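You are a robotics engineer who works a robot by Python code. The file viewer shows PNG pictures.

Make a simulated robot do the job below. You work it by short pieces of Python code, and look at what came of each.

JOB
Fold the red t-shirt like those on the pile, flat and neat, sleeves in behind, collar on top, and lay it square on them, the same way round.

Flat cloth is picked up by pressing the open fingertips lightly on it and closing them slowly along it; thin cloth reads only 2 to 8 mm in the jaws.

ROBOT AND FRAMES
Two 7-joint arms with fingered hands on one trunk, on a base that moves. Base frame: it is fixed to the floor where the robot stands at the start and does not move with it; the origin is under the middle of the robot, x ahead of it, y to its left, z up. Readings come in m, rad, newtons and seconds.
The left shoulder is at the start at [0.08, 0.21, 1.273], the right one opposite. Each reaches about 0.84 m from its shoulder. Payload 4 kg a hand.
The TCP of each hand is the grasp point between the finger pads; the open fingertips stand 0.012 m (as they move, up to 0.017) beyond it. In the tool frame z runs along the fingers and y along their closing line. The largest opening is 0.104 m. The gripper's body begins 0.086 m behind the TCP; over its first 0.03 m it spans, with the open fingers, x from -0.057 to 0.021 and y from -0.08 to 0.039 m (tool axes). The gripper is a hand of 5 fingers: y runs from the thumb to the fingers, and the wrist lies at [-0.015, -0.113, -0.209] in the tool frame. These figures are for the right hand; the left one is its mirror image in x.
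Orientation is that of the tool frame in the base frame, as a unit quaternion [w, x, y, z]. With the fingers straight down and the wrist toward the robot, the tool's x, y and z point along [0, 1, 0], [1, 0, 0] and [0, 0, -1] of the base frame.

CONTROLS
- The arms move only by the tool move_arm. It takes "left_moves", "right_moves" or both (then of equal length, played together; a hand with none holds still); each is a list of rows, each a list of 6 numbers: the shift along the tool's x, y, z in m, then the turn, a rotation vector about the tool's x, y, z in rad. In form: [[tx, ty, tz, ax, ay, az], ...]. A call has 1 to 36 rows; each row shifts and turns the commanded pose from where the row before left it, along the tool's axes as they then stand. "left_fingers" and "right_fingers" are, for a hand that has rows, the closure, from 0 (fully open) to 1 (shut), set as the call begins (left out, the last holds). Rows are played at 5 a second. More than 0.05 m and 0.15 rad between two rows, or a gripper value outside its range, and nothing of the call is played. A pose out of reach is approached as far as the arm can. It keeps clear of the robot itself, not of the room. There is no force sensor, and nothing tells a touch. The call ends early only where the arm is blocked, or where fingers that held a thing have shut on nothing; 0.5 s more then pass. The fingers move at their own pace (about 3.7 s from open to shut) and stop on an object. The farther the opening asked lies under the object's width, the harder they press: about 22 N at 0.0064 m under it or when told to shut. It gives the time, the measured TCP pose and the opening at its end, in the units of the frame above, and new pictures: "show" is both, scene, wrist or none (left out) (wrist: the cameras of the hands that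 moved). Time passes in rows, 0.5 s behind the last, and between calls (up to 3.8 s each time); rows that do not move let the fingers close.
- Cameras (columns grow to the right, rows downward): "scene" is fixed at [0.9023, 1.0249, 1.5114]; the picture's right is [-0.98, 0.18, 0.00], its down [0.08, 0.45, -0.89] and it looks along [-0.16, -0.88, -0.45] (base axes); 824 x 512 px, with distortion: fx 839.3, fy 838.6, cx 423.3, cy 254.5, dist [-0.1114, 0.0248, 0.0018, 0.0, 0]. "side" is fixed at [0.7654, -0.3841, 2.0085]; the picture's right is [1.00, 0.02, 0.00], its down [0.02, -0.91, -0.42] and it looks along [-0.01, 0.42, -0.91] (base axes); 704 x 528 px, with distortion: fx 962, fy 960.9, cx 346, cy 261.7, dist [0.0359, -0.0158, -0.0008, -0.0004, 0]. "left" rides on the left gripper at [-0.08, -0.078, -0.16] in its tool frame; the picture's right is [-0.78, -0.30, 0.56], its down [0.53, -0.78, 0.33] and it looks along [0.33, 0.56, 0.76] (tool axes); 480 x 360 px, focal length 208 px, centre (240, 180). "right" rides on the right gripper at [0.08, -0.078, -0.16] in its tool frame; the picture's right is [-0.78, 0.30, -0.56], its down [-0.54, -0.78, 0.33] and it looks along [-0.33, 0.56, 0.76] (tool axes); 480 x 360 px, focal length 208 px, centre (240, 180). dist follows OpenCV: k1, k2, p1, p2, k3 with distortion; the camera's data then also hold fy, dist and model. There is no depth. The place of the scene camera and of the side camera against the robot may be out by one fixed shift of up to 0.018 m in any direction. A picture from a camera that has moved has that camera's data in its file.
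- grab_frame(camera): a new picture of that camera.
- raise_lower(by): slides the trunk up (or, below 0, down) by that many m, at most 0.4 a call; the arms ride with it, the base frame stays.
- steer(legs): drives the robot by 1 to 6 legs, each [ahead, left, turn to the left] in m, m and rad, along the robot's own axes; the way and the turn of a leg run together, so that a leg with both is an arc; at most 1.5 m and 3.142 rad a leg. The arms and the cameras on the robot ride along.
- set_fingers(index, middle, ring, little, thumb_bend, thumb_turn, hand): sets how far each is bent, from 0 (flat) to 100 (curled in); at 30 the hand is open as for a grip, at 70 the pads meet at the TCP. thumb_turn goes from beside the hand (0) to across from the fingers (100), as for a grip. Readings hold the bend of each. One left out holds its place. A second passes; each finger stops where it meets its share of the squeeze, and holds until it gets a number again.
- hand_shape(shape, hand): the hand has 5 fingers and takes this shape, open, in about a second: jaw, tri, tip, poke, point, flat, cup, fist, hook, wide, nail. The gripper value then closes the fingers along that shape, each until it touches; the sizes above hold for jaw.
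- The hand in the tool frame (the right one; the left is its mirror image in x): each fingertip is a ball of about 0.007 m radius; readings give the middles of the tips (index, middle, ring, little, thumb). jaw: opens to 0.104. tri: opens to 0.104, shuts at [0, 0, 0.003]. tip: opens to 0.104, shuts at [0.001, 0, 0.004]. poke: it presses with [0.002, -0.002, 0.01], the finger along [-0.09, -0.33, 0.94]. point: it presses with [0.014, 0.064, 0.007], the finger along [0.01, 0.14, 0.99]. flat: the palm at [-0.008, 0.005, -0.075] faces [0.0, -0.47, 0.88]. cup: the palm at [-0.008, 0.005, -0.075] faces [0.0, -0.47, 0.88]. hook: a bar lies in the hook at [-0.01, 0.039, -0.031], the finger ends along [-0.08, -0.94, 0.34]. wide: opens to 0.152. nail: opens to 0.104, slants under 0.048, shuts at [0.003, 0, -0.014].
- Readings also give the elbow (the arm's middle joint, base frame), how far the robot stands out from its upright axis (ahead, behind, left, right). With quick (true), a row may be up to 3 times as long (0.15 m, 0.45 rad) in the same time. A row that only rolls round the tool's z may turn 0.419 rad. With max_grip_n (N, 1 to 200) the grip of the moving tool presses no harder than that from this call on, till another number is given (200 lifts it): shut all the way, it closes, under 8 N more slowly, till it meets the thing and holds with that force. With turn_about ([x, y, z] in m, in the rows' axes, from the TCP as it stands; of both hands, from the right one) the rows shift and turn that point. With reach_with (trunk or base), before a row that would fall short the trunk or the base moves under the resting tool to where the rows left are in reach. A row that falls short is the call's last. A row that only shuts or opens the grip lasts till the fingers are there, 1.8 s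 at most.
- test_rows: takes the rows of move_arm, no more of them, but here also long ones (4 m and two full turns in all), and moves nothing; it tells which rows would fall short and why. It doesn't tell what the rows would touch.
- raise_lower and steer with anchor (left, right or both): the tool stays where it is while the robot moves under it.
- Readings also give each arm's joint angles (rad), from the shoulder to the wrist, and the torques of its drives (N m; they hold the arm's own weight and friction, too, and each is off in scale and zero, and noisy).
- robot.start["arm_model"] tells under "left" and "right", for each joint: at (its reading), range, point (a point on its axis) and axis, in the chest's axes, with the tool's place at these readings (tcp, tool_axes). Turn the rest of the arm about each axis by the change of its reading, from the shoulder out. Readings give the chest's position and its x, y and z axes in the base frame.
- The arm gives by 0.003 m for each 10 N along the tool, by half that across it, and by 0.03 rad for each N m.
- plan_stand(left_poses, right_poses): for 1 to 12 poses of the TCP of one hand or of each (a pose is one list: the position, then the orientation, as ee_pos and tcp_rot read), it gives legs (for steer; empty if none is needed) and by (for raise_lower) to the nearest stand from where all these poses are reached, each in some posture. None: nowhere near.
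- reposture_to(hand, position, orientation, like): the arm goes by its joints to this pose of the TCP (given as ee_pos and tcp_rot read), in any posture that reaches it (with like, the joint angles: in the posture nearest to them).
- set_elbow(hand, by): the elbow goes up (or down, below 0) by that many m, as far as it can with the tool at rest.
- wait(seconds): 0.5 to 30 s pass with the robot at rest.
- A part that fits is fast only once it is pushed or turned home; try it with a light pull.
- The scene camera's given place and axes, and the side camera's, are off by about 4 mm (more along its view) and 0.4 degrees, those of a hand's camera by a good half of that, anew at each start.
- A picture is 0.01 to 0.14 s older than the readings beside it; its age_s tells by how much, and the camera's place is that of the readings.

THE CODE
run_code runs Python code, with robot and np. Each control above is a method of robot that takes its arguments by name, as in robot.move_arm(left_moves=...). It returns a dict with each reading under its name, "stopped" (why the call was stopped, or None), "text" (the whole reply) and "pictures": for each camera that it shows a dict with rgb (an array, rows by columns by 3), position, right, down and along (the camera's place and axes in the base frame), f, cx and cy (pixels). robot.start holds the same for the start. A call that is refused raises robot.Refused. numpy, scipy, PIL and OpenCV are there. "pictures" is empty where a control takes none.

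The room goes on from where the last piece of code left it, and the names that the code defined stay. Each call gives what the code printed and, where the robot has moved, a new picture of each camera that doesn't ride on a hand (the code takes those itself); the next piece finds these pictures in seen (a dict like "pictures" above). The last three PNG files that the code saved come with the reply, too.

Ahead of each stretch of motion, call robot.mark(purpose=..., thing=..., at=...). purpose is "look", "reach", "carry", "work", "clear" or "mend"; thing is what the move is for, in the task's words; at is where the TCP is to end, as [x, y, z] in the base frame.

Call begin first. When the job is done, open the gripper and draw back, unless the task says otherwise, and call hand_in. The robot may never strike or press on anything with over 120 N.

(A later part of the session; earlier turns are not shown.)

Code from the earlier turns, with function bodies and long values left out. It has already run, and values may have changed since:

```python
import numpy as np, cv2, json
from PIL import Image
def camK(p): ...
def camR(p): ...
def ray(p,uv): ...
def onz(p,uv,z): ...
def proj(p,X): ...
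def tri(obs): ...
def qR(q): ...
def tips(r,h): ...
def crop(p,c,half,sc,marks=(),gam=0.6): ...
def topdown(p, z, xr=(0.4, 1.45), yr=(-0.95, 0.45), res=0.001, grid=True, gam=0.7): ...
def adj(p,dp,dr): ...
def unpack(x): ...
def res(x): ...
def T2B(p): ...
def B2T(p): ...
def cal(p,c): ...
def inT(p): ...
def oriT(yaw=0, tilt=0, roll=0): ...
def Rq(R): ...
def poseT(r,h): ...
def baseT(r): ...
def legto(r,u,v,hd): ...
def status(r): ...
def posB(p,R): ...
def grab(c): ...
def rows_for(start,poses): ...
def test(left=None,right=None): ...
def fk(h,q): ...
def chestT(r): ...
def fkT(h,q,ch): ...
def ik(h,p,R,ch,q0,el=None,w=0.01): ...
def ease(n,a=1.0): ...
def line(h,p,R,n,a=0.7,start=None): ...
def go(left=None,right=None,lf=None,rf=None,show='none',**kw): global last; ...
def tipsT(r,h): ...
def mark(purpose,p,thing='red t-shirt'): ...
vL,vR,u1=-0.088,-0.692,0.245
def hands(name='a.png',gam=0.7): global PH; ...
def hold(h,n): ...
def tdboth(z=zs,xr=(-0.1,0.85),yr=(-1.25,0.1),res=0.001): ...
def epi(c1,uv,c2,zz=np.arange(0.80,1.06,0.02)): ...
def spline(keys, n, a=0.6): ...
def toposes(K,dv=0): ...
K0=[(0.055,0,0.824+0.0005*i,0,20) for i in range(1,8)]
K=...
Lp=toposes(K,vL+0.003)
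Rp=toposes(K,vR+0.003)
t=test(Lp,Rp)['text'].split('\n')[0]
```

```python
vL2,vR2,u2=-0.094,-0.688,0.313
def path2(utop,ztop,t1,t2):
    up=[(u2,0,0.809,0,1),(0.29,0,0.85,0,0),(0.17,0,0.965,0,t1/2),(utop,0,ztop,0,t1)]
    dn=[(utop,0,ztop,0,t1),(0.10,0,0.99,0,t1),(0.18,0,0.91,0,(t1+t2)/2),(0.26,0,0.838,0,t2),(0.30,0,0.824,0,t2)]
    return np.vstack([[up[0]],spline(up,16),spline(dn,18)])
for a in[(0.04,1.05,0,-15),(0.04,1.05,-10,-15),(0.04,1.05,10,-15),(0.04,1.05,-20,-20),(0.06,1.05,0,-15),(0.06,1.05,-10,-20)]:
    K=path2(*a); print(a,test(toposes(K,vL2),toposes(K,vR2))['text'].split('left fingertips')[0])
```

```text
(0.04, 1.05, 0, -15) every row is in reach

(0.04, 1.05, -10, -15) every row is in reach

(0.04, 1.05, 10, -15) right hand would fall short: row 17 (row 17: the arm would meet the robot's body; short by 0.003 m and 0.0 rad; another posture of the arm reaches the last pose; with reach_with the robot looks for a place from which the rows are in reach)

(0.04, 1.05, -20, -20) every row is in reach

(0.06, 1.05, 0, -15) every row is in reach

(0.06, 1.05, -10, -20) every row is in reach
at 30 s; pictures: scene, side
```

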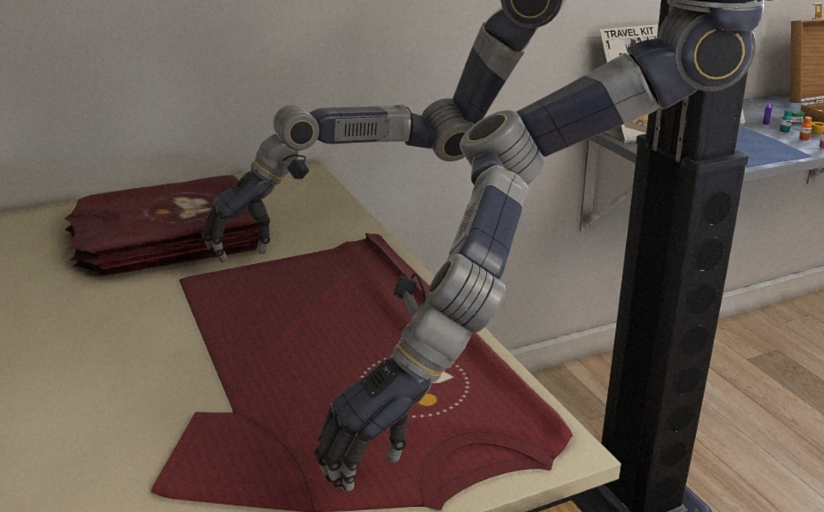

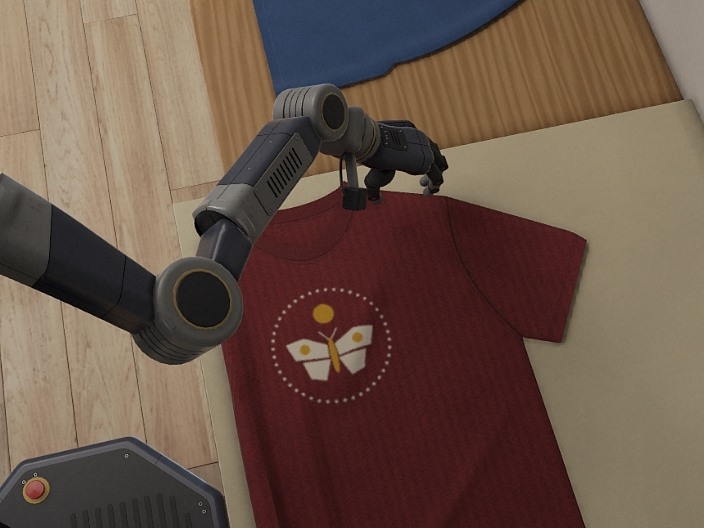

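```python
vL2,vR2=-0.093,-0.689
mark('reach',[u2,vL2,0.809])
r=go(line('left',[u2,vL2,0.809],oriT(0,1),5),line('right',[u2,vR2,0.809],oriT(0,0.4),5))
mark('work',[u2-0.014,vL2,0.809])
r=go(line('left',[u2-0.014,vL2,0.809],oriT(0,1),9,0)+[([u2-0.014,vL2,0.809],oriT(0,1))],line('right',[u2-0.014,vR2,0.809],oriT(0,0.4),9,0)+[([u2-0.014,vR2,0.809],oriT(0,0.4))],1.0,1.0)
for h in('left','right'): print(h,r[h+'_fingertips'],r[h+'_bend'])
hands()
```

```text
t 31.7 stopped None base [-0.297 -0.394  0.007] chest z 1.2736
  left [ 0.3113 -0.092   0.8133] z [ 0.017  0.001 -1.   ] y [1.    0.005 0.017] gap 0.0543 elbow [ 0.007 -0.298  1.106] q [-0.391, 0.972, 1.644, 1.089, -0.422, -0.859, -1.129]
  right [ 0.3121 -0.6888  0.8129] z [ 0.009 -0.005 -1.   ] y [ 1.    -0.     0.009] gap 0.0538 elbow [-0.105 -0.706  1.012] q [0.658, 0.562, -0.733, 1.101, 0.37, -0.885, -0.017]
  err left [-1.7  1.   4.3] [0.001 0.    0.005] tq [0.41, 6.47, -2.0, 1.12, 0.05, 0.12, 0.01]
  err right [-0.9  0.2  3.9] [-0.005 -0.002 -0.   ] tq [-0.67, 8.76, 1.46, 3.54, 0.06, 0.5, -0.02]
t 34.1 stopped None base [-0.297 -0.394  0.007] chest z 1.2734
  left [ 0.2976 -0.0923  0.8139] z [ 0.02  0.   -1.  ] y [1.    0.005 0.02 ] gap 0.0 elbow [-1.000e-03 -3.050e-01  1.101e+00] q [-0.431, 0.951, 1.658, 1.155, -0.38, -0.89, -1.152]
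  right [ 0.2986 -0.6883  0.8137] z [ 0.011 -0.004 -1.   ] y [ 1.    -0.     0.011] gap 0.0 elbow [-0.118 -0.702  1.005] q [0.693, 0.517, -0.737, 1.166, 0.351, -0.908, -0.03]
  err left [-1.4  0.7  4.9] [ 0.    -0.003  0.005] tq [0.96, 5.48, -1.44, 1.99, -0.27, 0.24, -0.14]
  err right [-0.4  0.7  4.7] [-0.004 -0.004 -0.   ] tq [0.1, 7.22, 1.08, 2.9, -0.29, 0.39, -0.19]
left [[-0.0075, 0.0009, 0.0044], [0.011, 0.0028, 0.0037], [0.0274, 0.0003, 0.0013], [0.0431, 0.0025, -0.0117], [0.0004, -0.0143, 0.004]] [70.0, 71.0, 71.0, 72.0, 69.0, 100.0]
right [[0.0075, 0.0041, 0.0037], [-0.0104, 0.003, 0.0047], [-0.0277, 0.0001, 0.0005], [-0.0419, 0.0019, -0.0118], [0.0001, -0.0131, 0.0046]] [70.0, 71.0, 72.0, 72.0, 70.0, 100.0]
at 34 s; pictures: scene, side, a.png
```

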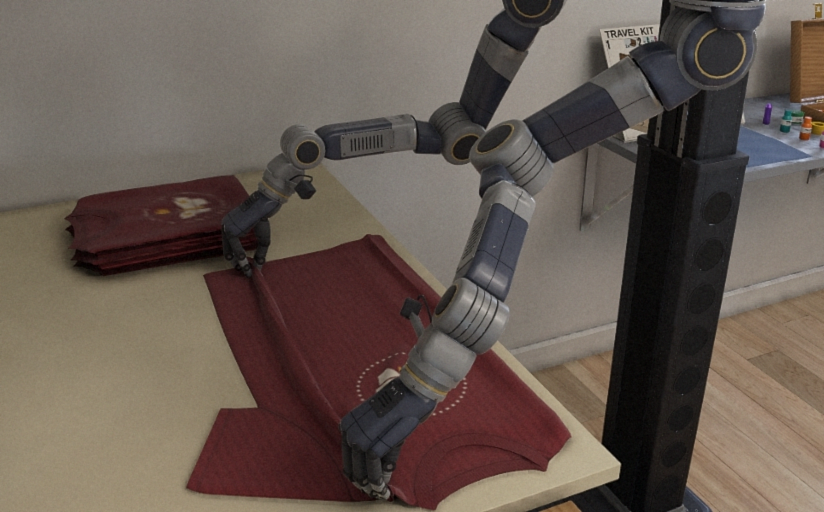

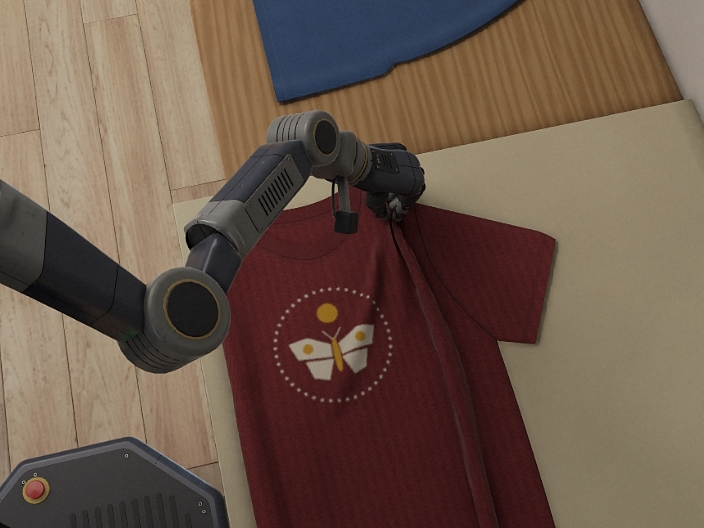

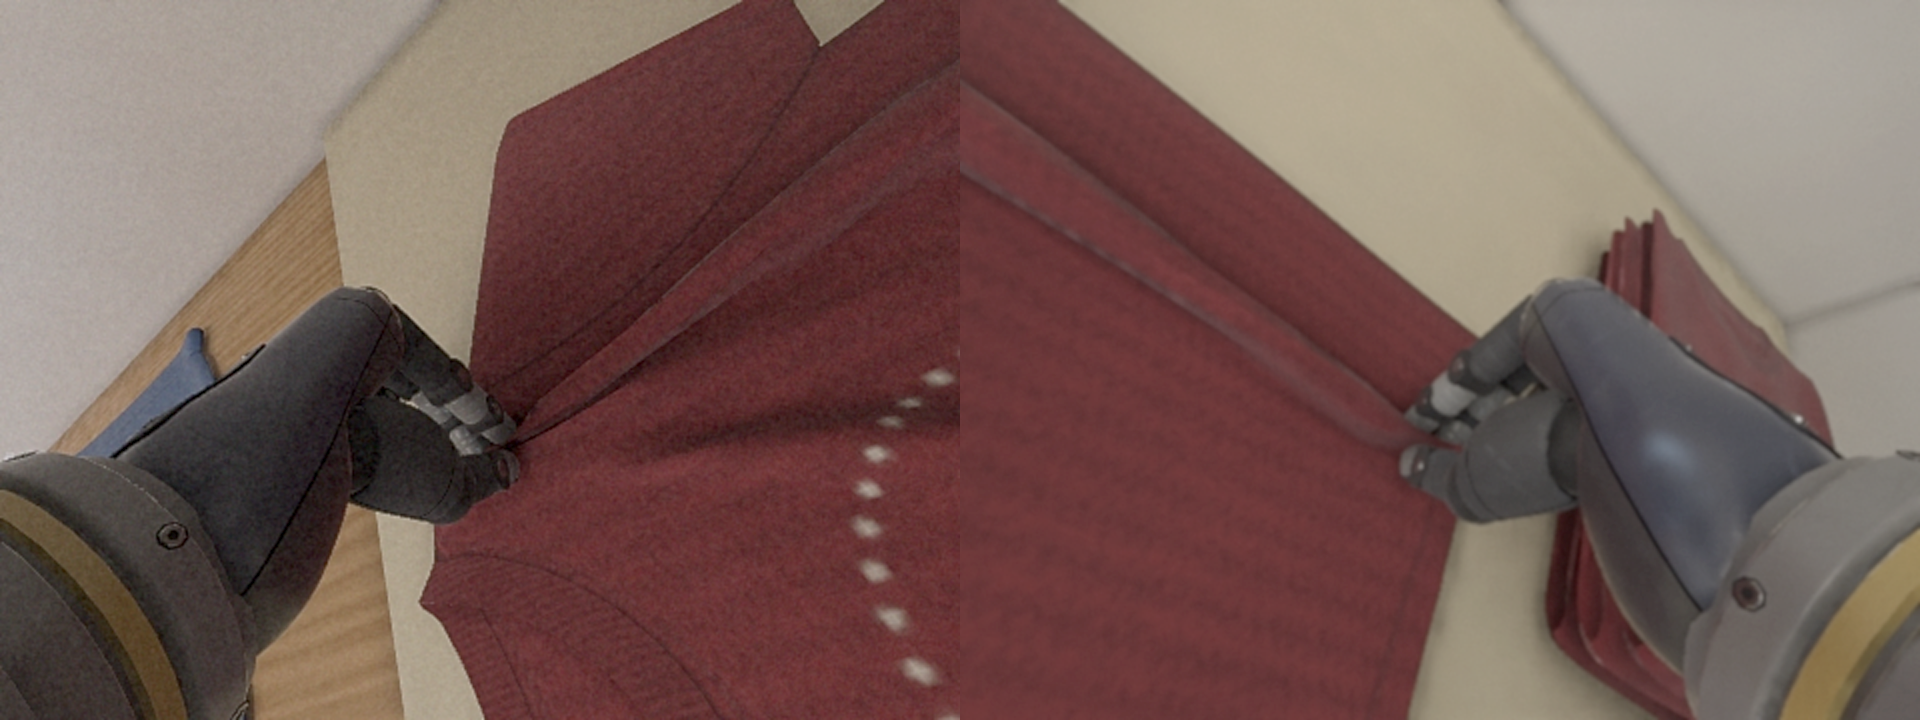

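```python
K=spline([(0.299,0,0.809,0,0.7),(0.292,0,0.83,0,0),(0.255,0,0.875,0,-2)],7,0.5)
Lp=toposes(K,vL2+0.001);Rp=toposes(K,vR2-0.001)
mark('work',Lp[-1][0]); r=go(Lp,Rp); hands()
```

```text
t 36.2 stopped None base [-0.297 -0.394  0.007] chest z 1.2728
  left [ 0.2531 -0.0912  0.8754] z [-0.033 -0.003 -0.999] y [ 0.999 -0.003 -0.033] gap 0.0 elbow [-0.006 -0.334  1.116] q [-0.543, 1.014, 1.653, 1.468, -0.461, -1.147, -1.147]
  right [ 0.254  -0.6894  0.8768] z [-0.034 -0.001 -0.999] y [ 0.999 -0.    -0.034] gap 0.0 elbow [-0.141 -0.702  0.998] q [0.812, 0.463, -0.752, 1.489, 0.335, -1.211, -0.026]
  err left [-1.9  0.8  0.4] [-0.003 -0.002 -0.003] tq [1.13, 7.06, -3.58, 2.93, 0.44, 0.31, 0.02]
  err right [-1.   0.6  1.8] [-0.001 -0.001 -0.   ] tq [-0.43, 8.83, 2.01, 4.91, 0.04, 0.8, -0.12]
at 36 s; pictures: scene, side, a.png
```

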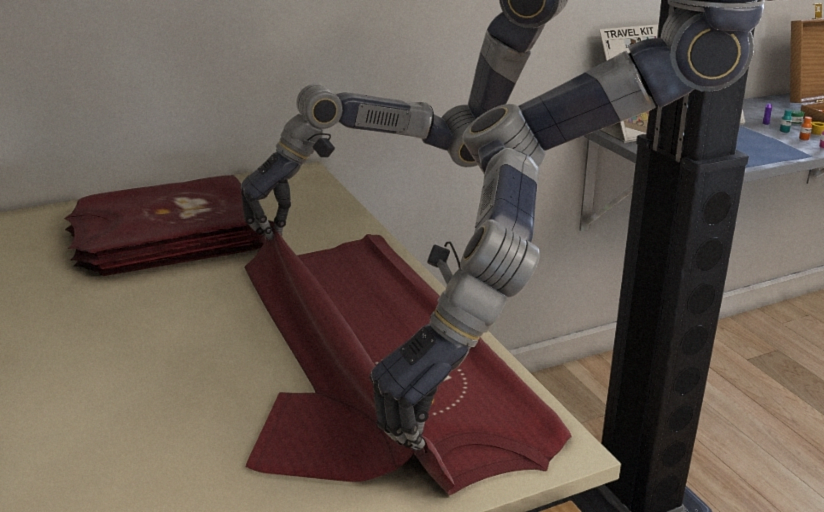

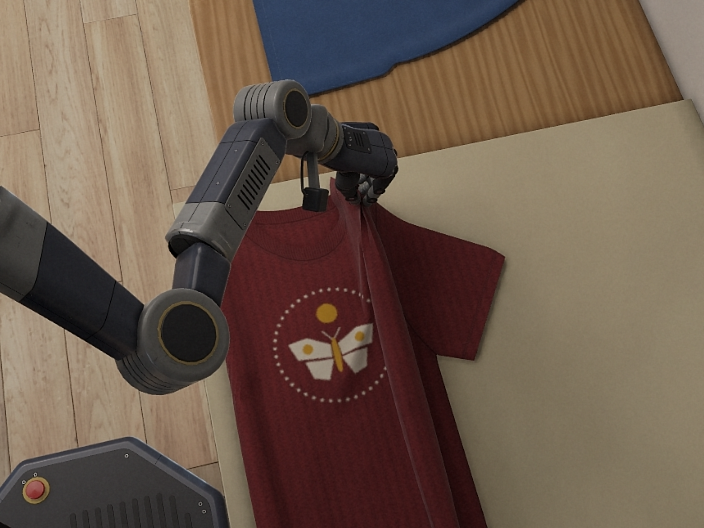

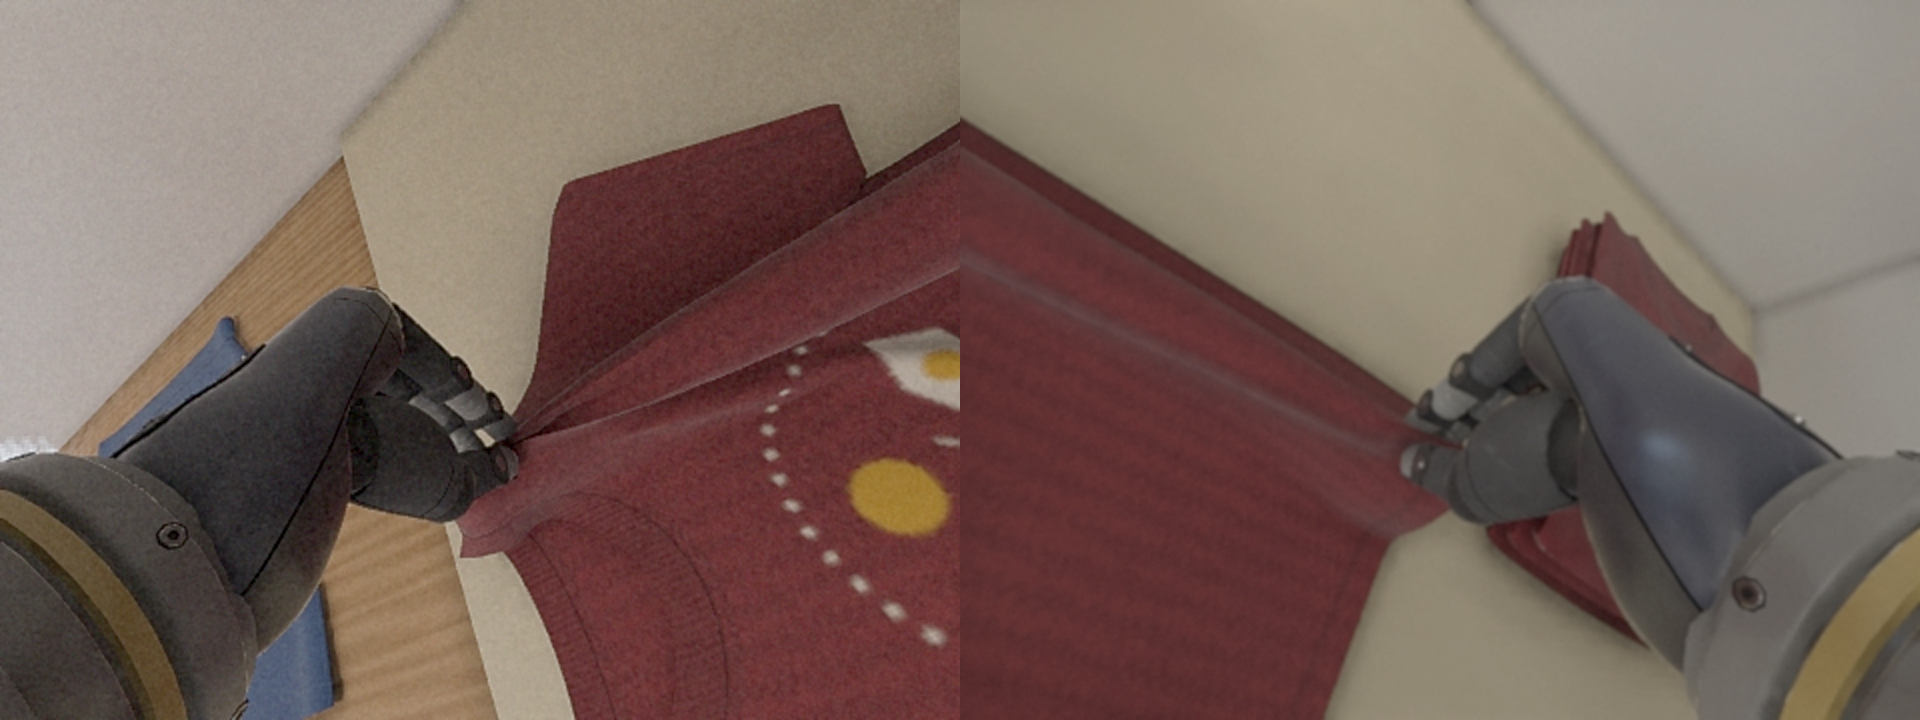

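```python
K=spline([(0.255,0,0.875,0,-2),(0.16,0,0.975,0,-6),(0.09,0,1.035,0,-9),(0.055,0,1.055,0,-10)],15,0.6)
Lp=toposes(K,vL2+0.003);Rp=toposes(K,vR2-0.003)
t=test(Lp,Rp)['text'].split('\n')[0]; print(t)
if t.startswith('every'):
    mark('work',Lp[-1][0]); r=go(Lp,Rp); hands()
```

```text
every row is in reach
t 40.8 stopped None base [-0.297 -0.394  0.007] chest z 1.2727
  left [ 0.0533 -0.0899  1.0553] z [-0.17  -0.009 -0.985] y [ 0.985  0.004 -0.17 ] gap 0.0 elbow [ 0.02  -0.363  1.219] q [-0.583, 1.398, 1.445, 2.255, -1.026, -1.798, -1.546]
  right [ 0.0529 -0.6908  1.057 ] z [-0.171 -0.007 -0.985] y [ 0.985  0.001 -0.171] gap 0.0 elbow [-0.182 -0.799  1.045] q [1.328, 0.747, -0.962, 2.286, 0.852, -2.014, 0.302]
  err left [-1.7  0.1  0.3] [-0.008 -0.004  0.005] tq [0.43, 5.71, -2.94, -0.03, 0.63, 0.17, -0.01]
  err right [-2.1  1.2  2. ] [-0.007 -0.002  0.003] tq [-0.43, 7.24, 2.73, 1.48, -0.19, 0.68, -0.13]
at 41 s; pictures: scene, side, a.png
```

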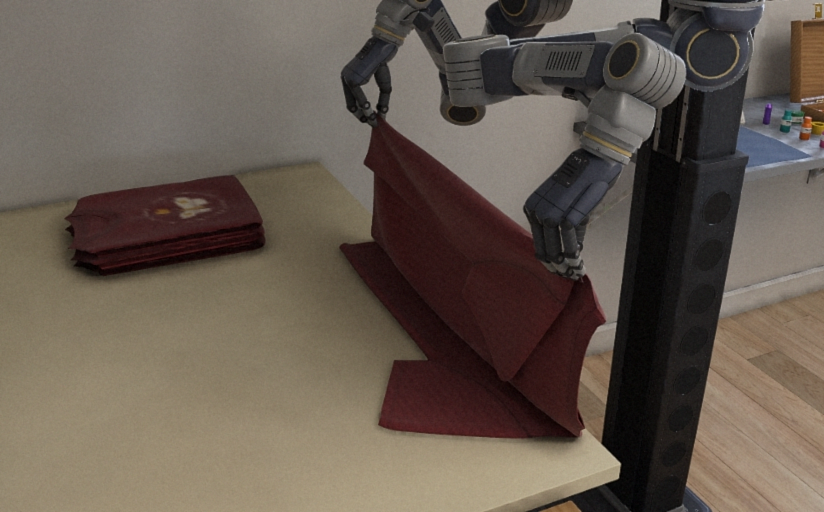

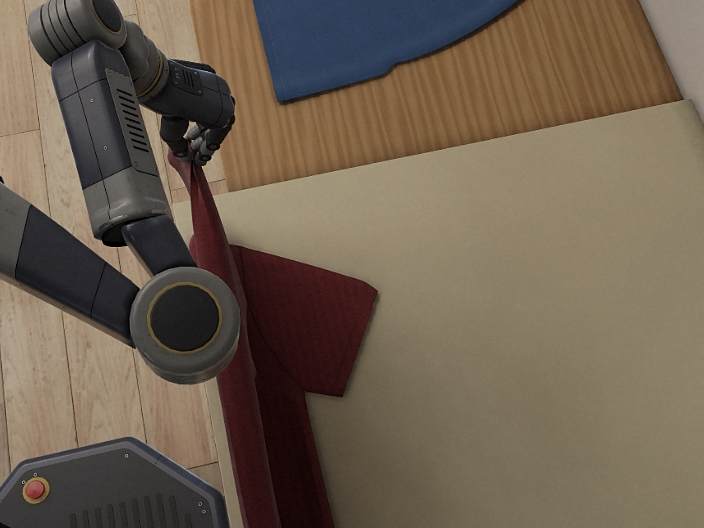

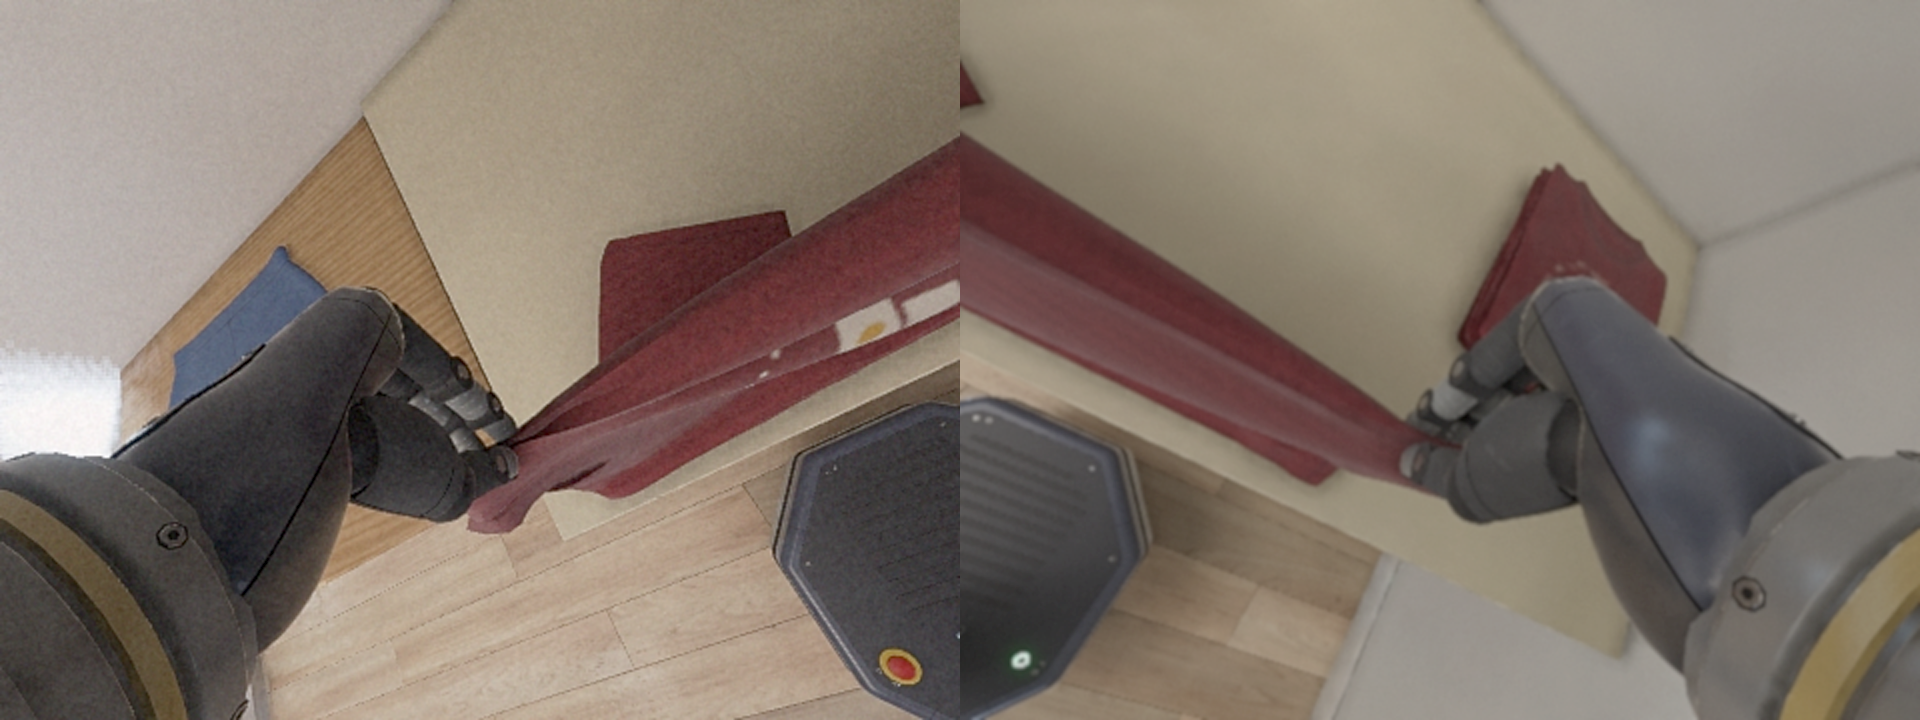

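```python
print('near flap',onz(PH['scene'],[(340,244),(428,360),(394,360),(379,425)],0.802).round(3))
for n,uv,v in[('tip',(503,381),-0.19),('low',(464,290),-0.325),('hem',(363,163),-0.72),('hemfoot',(372,238),-0.72)]:
    d=ray(PH['scene'],uv)[0];o=PH['scene']['position']; print(n,(o+d*(v-o[1])/d[1]).round(3))
Image.fromarray(crop(PH['scene'],(470,280),180,4)).save('a.png')
```

```text
near flap [[ 0.113 -0.737  0.802]
 [ 0.125 -0.31   0.802]
 [ 0.171 -0.331  0.802]
 [ 0.249 -0.196  0.802]]
tip [ 0.065 -0.19   0.823]
low [ 0.059 -0.325  0.899]
hem [ 0.067 -0.72   0.966]
hemfoot [ 0.054 -0.72   0.811]
at 41 s; pictures: a.png
```

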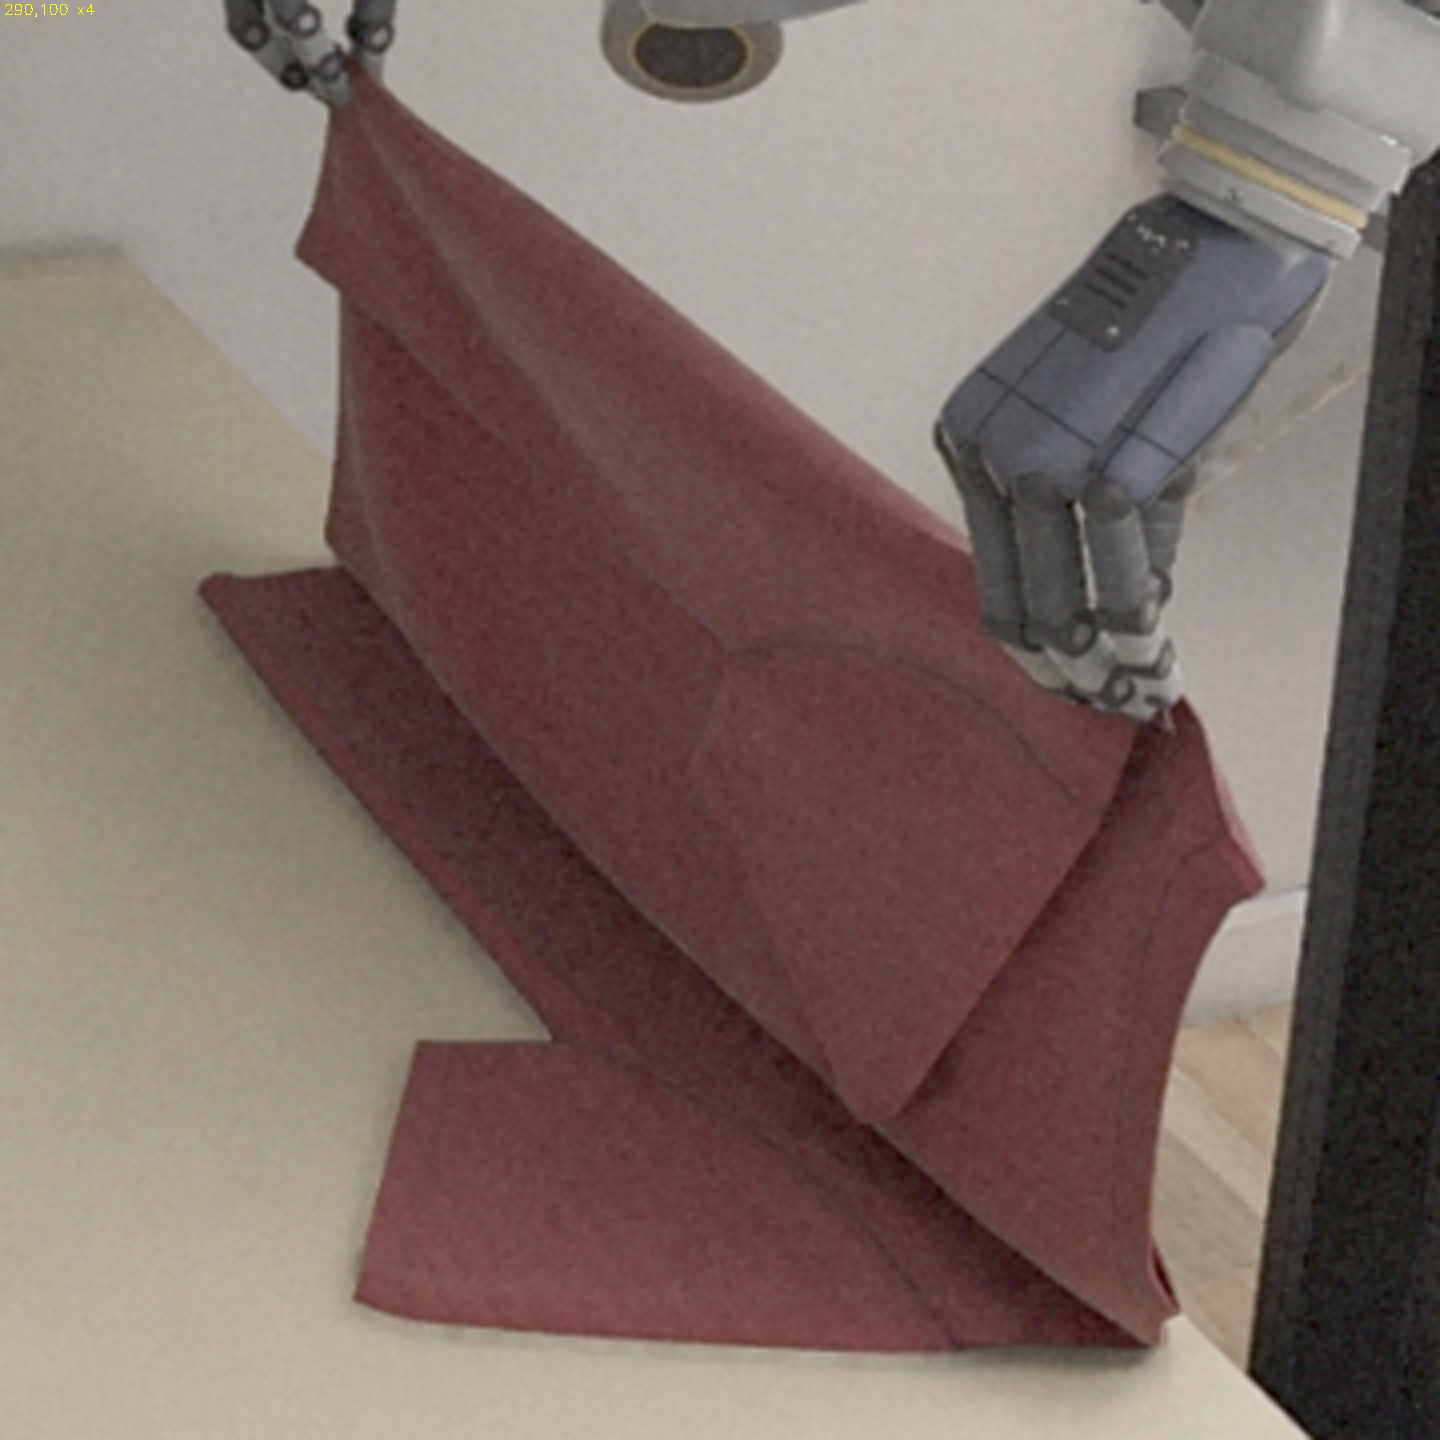

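```python
K=spline([(0.055,0,1.055,0,-10),(0.068,0,1.037,0,-10),(0.118,0,0.998,0,-11),(0.19,0,0.922,0,-13),(0.255,0,0.858,0,-15),(0.288,0,0.833,0,-17),(0.307,0,0.825,0,-18)],22,0.5)
Lp=toposes(K,vL2+0.003);Rp=toposes(K,vR2-0.003)
t=test(Lp,Rp)['text'].split('\n')[0]; print(t)
def maps(z=0.806):
    Image.fromarray(np.hstack([topdown(PH['side'],z,(-0.05,0.45),(-0.55,0.05),0.0007),topdown(PH['scene'],z,(-0.05,0.45),(-0.8,0.05),0.0007)])).save('td1.png')
if t.startswith('every'):
    mark('work',Lp[-1][0]); r=go(Lp,Rp); hands(); maps()
```

```text
every row is in reach
t 46.3 stopped None base [-0.297 -0.394  0.007] chest z 1.2737
  left [ 0.305  -0.0891  0.8253] z [-0.307 -0.001 -0.952] y [ 0.952  0.001 -0.307] gap 0.0 elbow [ 0.046 -0.267  1.151] q [-0.232, 1.145, 1.635, 0.841, -1.035, -0.993, -0.784]
  right [ 0.305  -0.6908  0.8281] z [-0.306  0.001 -0.952] y [ 0.952 -0.001 -0.306] gap 0.0 elbow [-0.038 -0.756  1.082] q [0.637, 0.908, -1.082, 0.881, 0.728, -1.127, 0.138]
  err left [-2.   0.9  0.3] [-0.    -0.002  0.001] tq [0.87, 10.24, -2.92, 1.89, 0.13, 0.41, 0.04]
  err right [-2.   1.2  3.1] [ 0.    -0.004 -0.002] tq [0.06, 12.78, 2.95, 3.93, -0.19, 0.7, -0.06]
at 47 s; pictures: scene, side, a.png
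```

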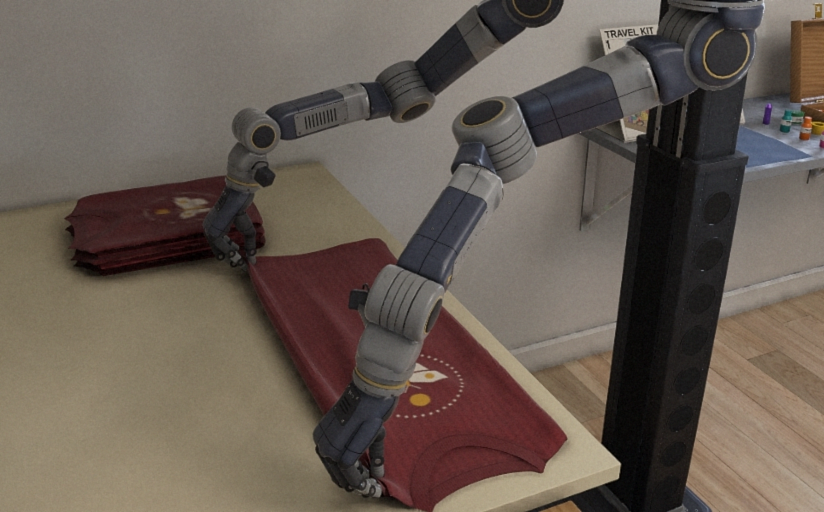

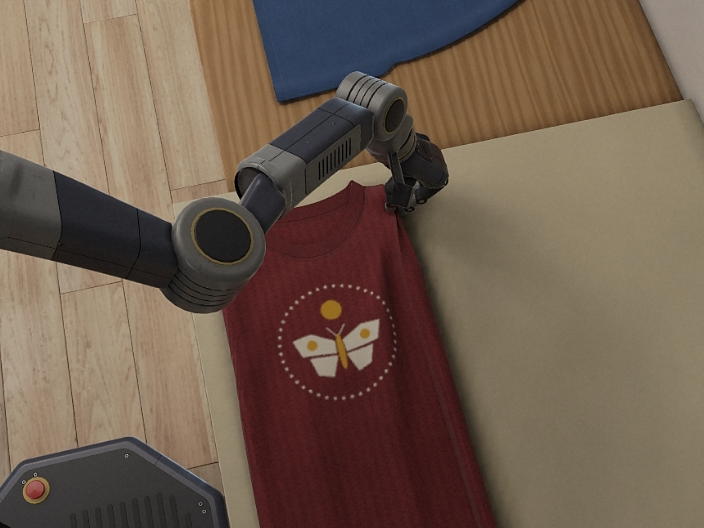

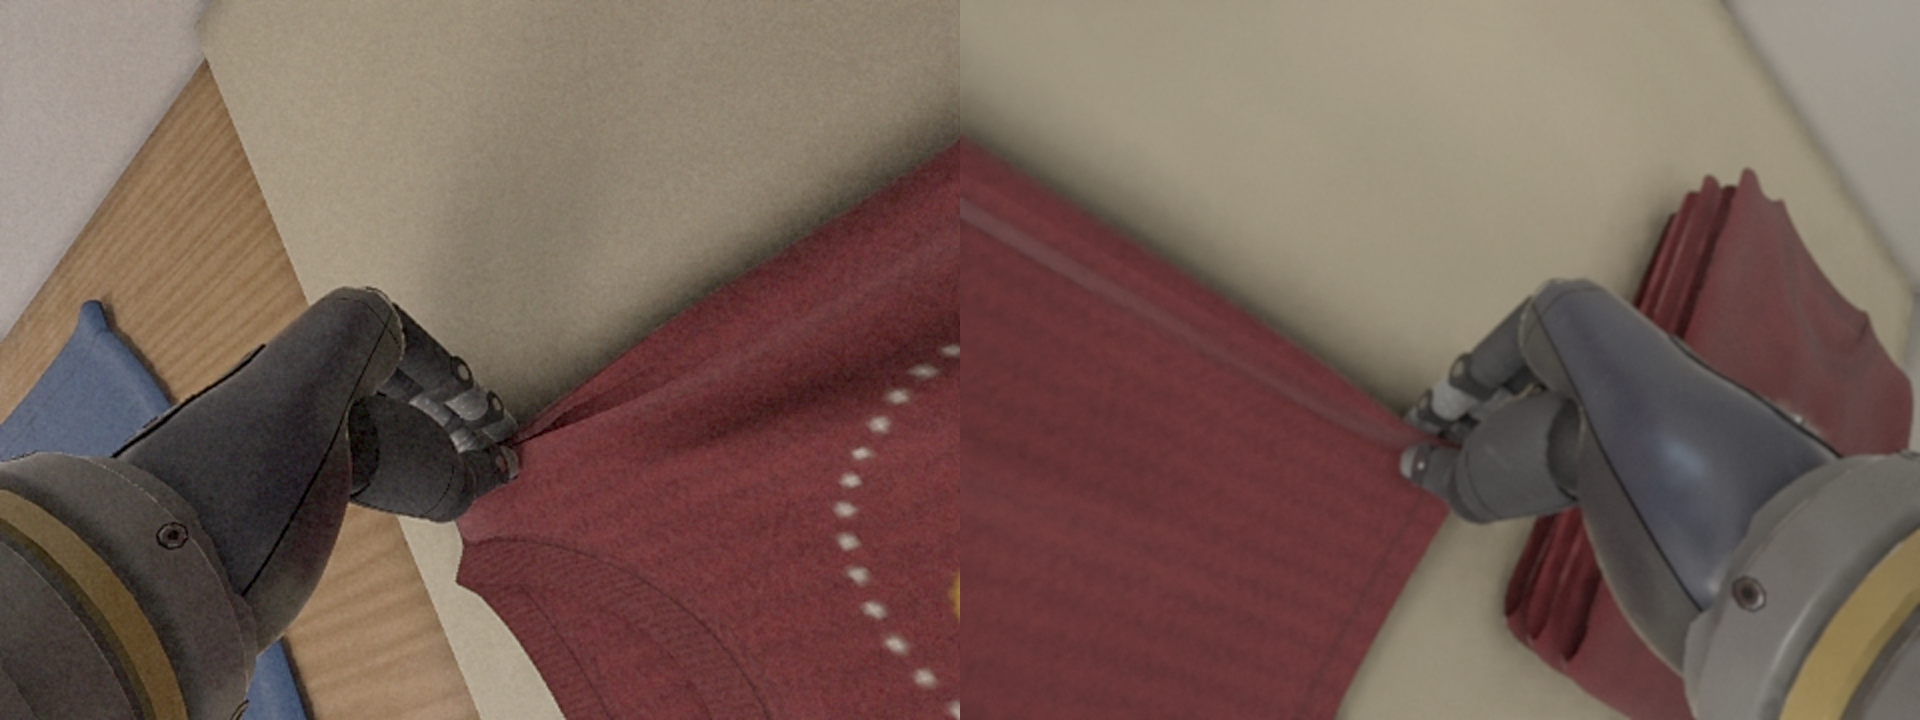

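```python
K0=[(0.307+0.0008*i,0,0.825+0.0006*i,0,-18) for i in range(1,8)]
K=np.vstack([K0,spline([K0[-1],(0.316,0,0.85,0,-15),(0.30,0,0.90,0,-5)],6,0.6)])
Lp=toposes(K,vL2+0.003);Rp=toposes(K,vR2-0.003)
t=test(Lp,Rp)['text'].split('\n')[0]; print(t)
if t.startswith('every'):
    mark('clear',Lp[-1][0]); r=go(Lp,Rp,0.48,0.48); hands()
    Image.fromarray(np.vstack([topdown(PH['side'],0.808,(-0.05,0.45),(-0.8,0.05),0.0007),topdown(PH['scene'],0.808,(-0.05,0.45),(-0.8,0.05),0.0007)])).save('td1.png')
```

```text
every row is in reach
t 50.6 stopped None base [-0.297 -0.394  0.007] chest z 1.2728
  left [ 0.2983 -0.0893  0.8999] z [-0.086 -0.001 -0.996] y [ 0.996 -0.    -0.086] gap 0.0534 elbow [ 0.036 -0.319  1.176] q [-0.421, 1.234, 1.696, 1.283, -0.766, -1.058, -1.101]
  right [ 0.2985 -0.6906  0.9022] z [-0.084  0.001 -0.996] y [ 0.996 -0.002 -0.084] gap 0.0538 elbow [-0.086 -0.781  1.066] q [0.862, 0.836, -1.122, 1.312, 0.614, -1.159, 0.236]
  err left [-1.7  0.7 -0.1] [-0.001 -0.002  0.   ] tq [0.66, 8.82, -3.66, 1.46, 0.41, 0.17, 0.08]
  err right [-1.5  1.4  2.2] [ 0.001 -0.003 -0.002] tq [-0.61, 11.42, 3.77, 4.21, 0.05, 0.78, -0.12]
at 51 s; pictures: scene, side, a.png, td1.png
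```

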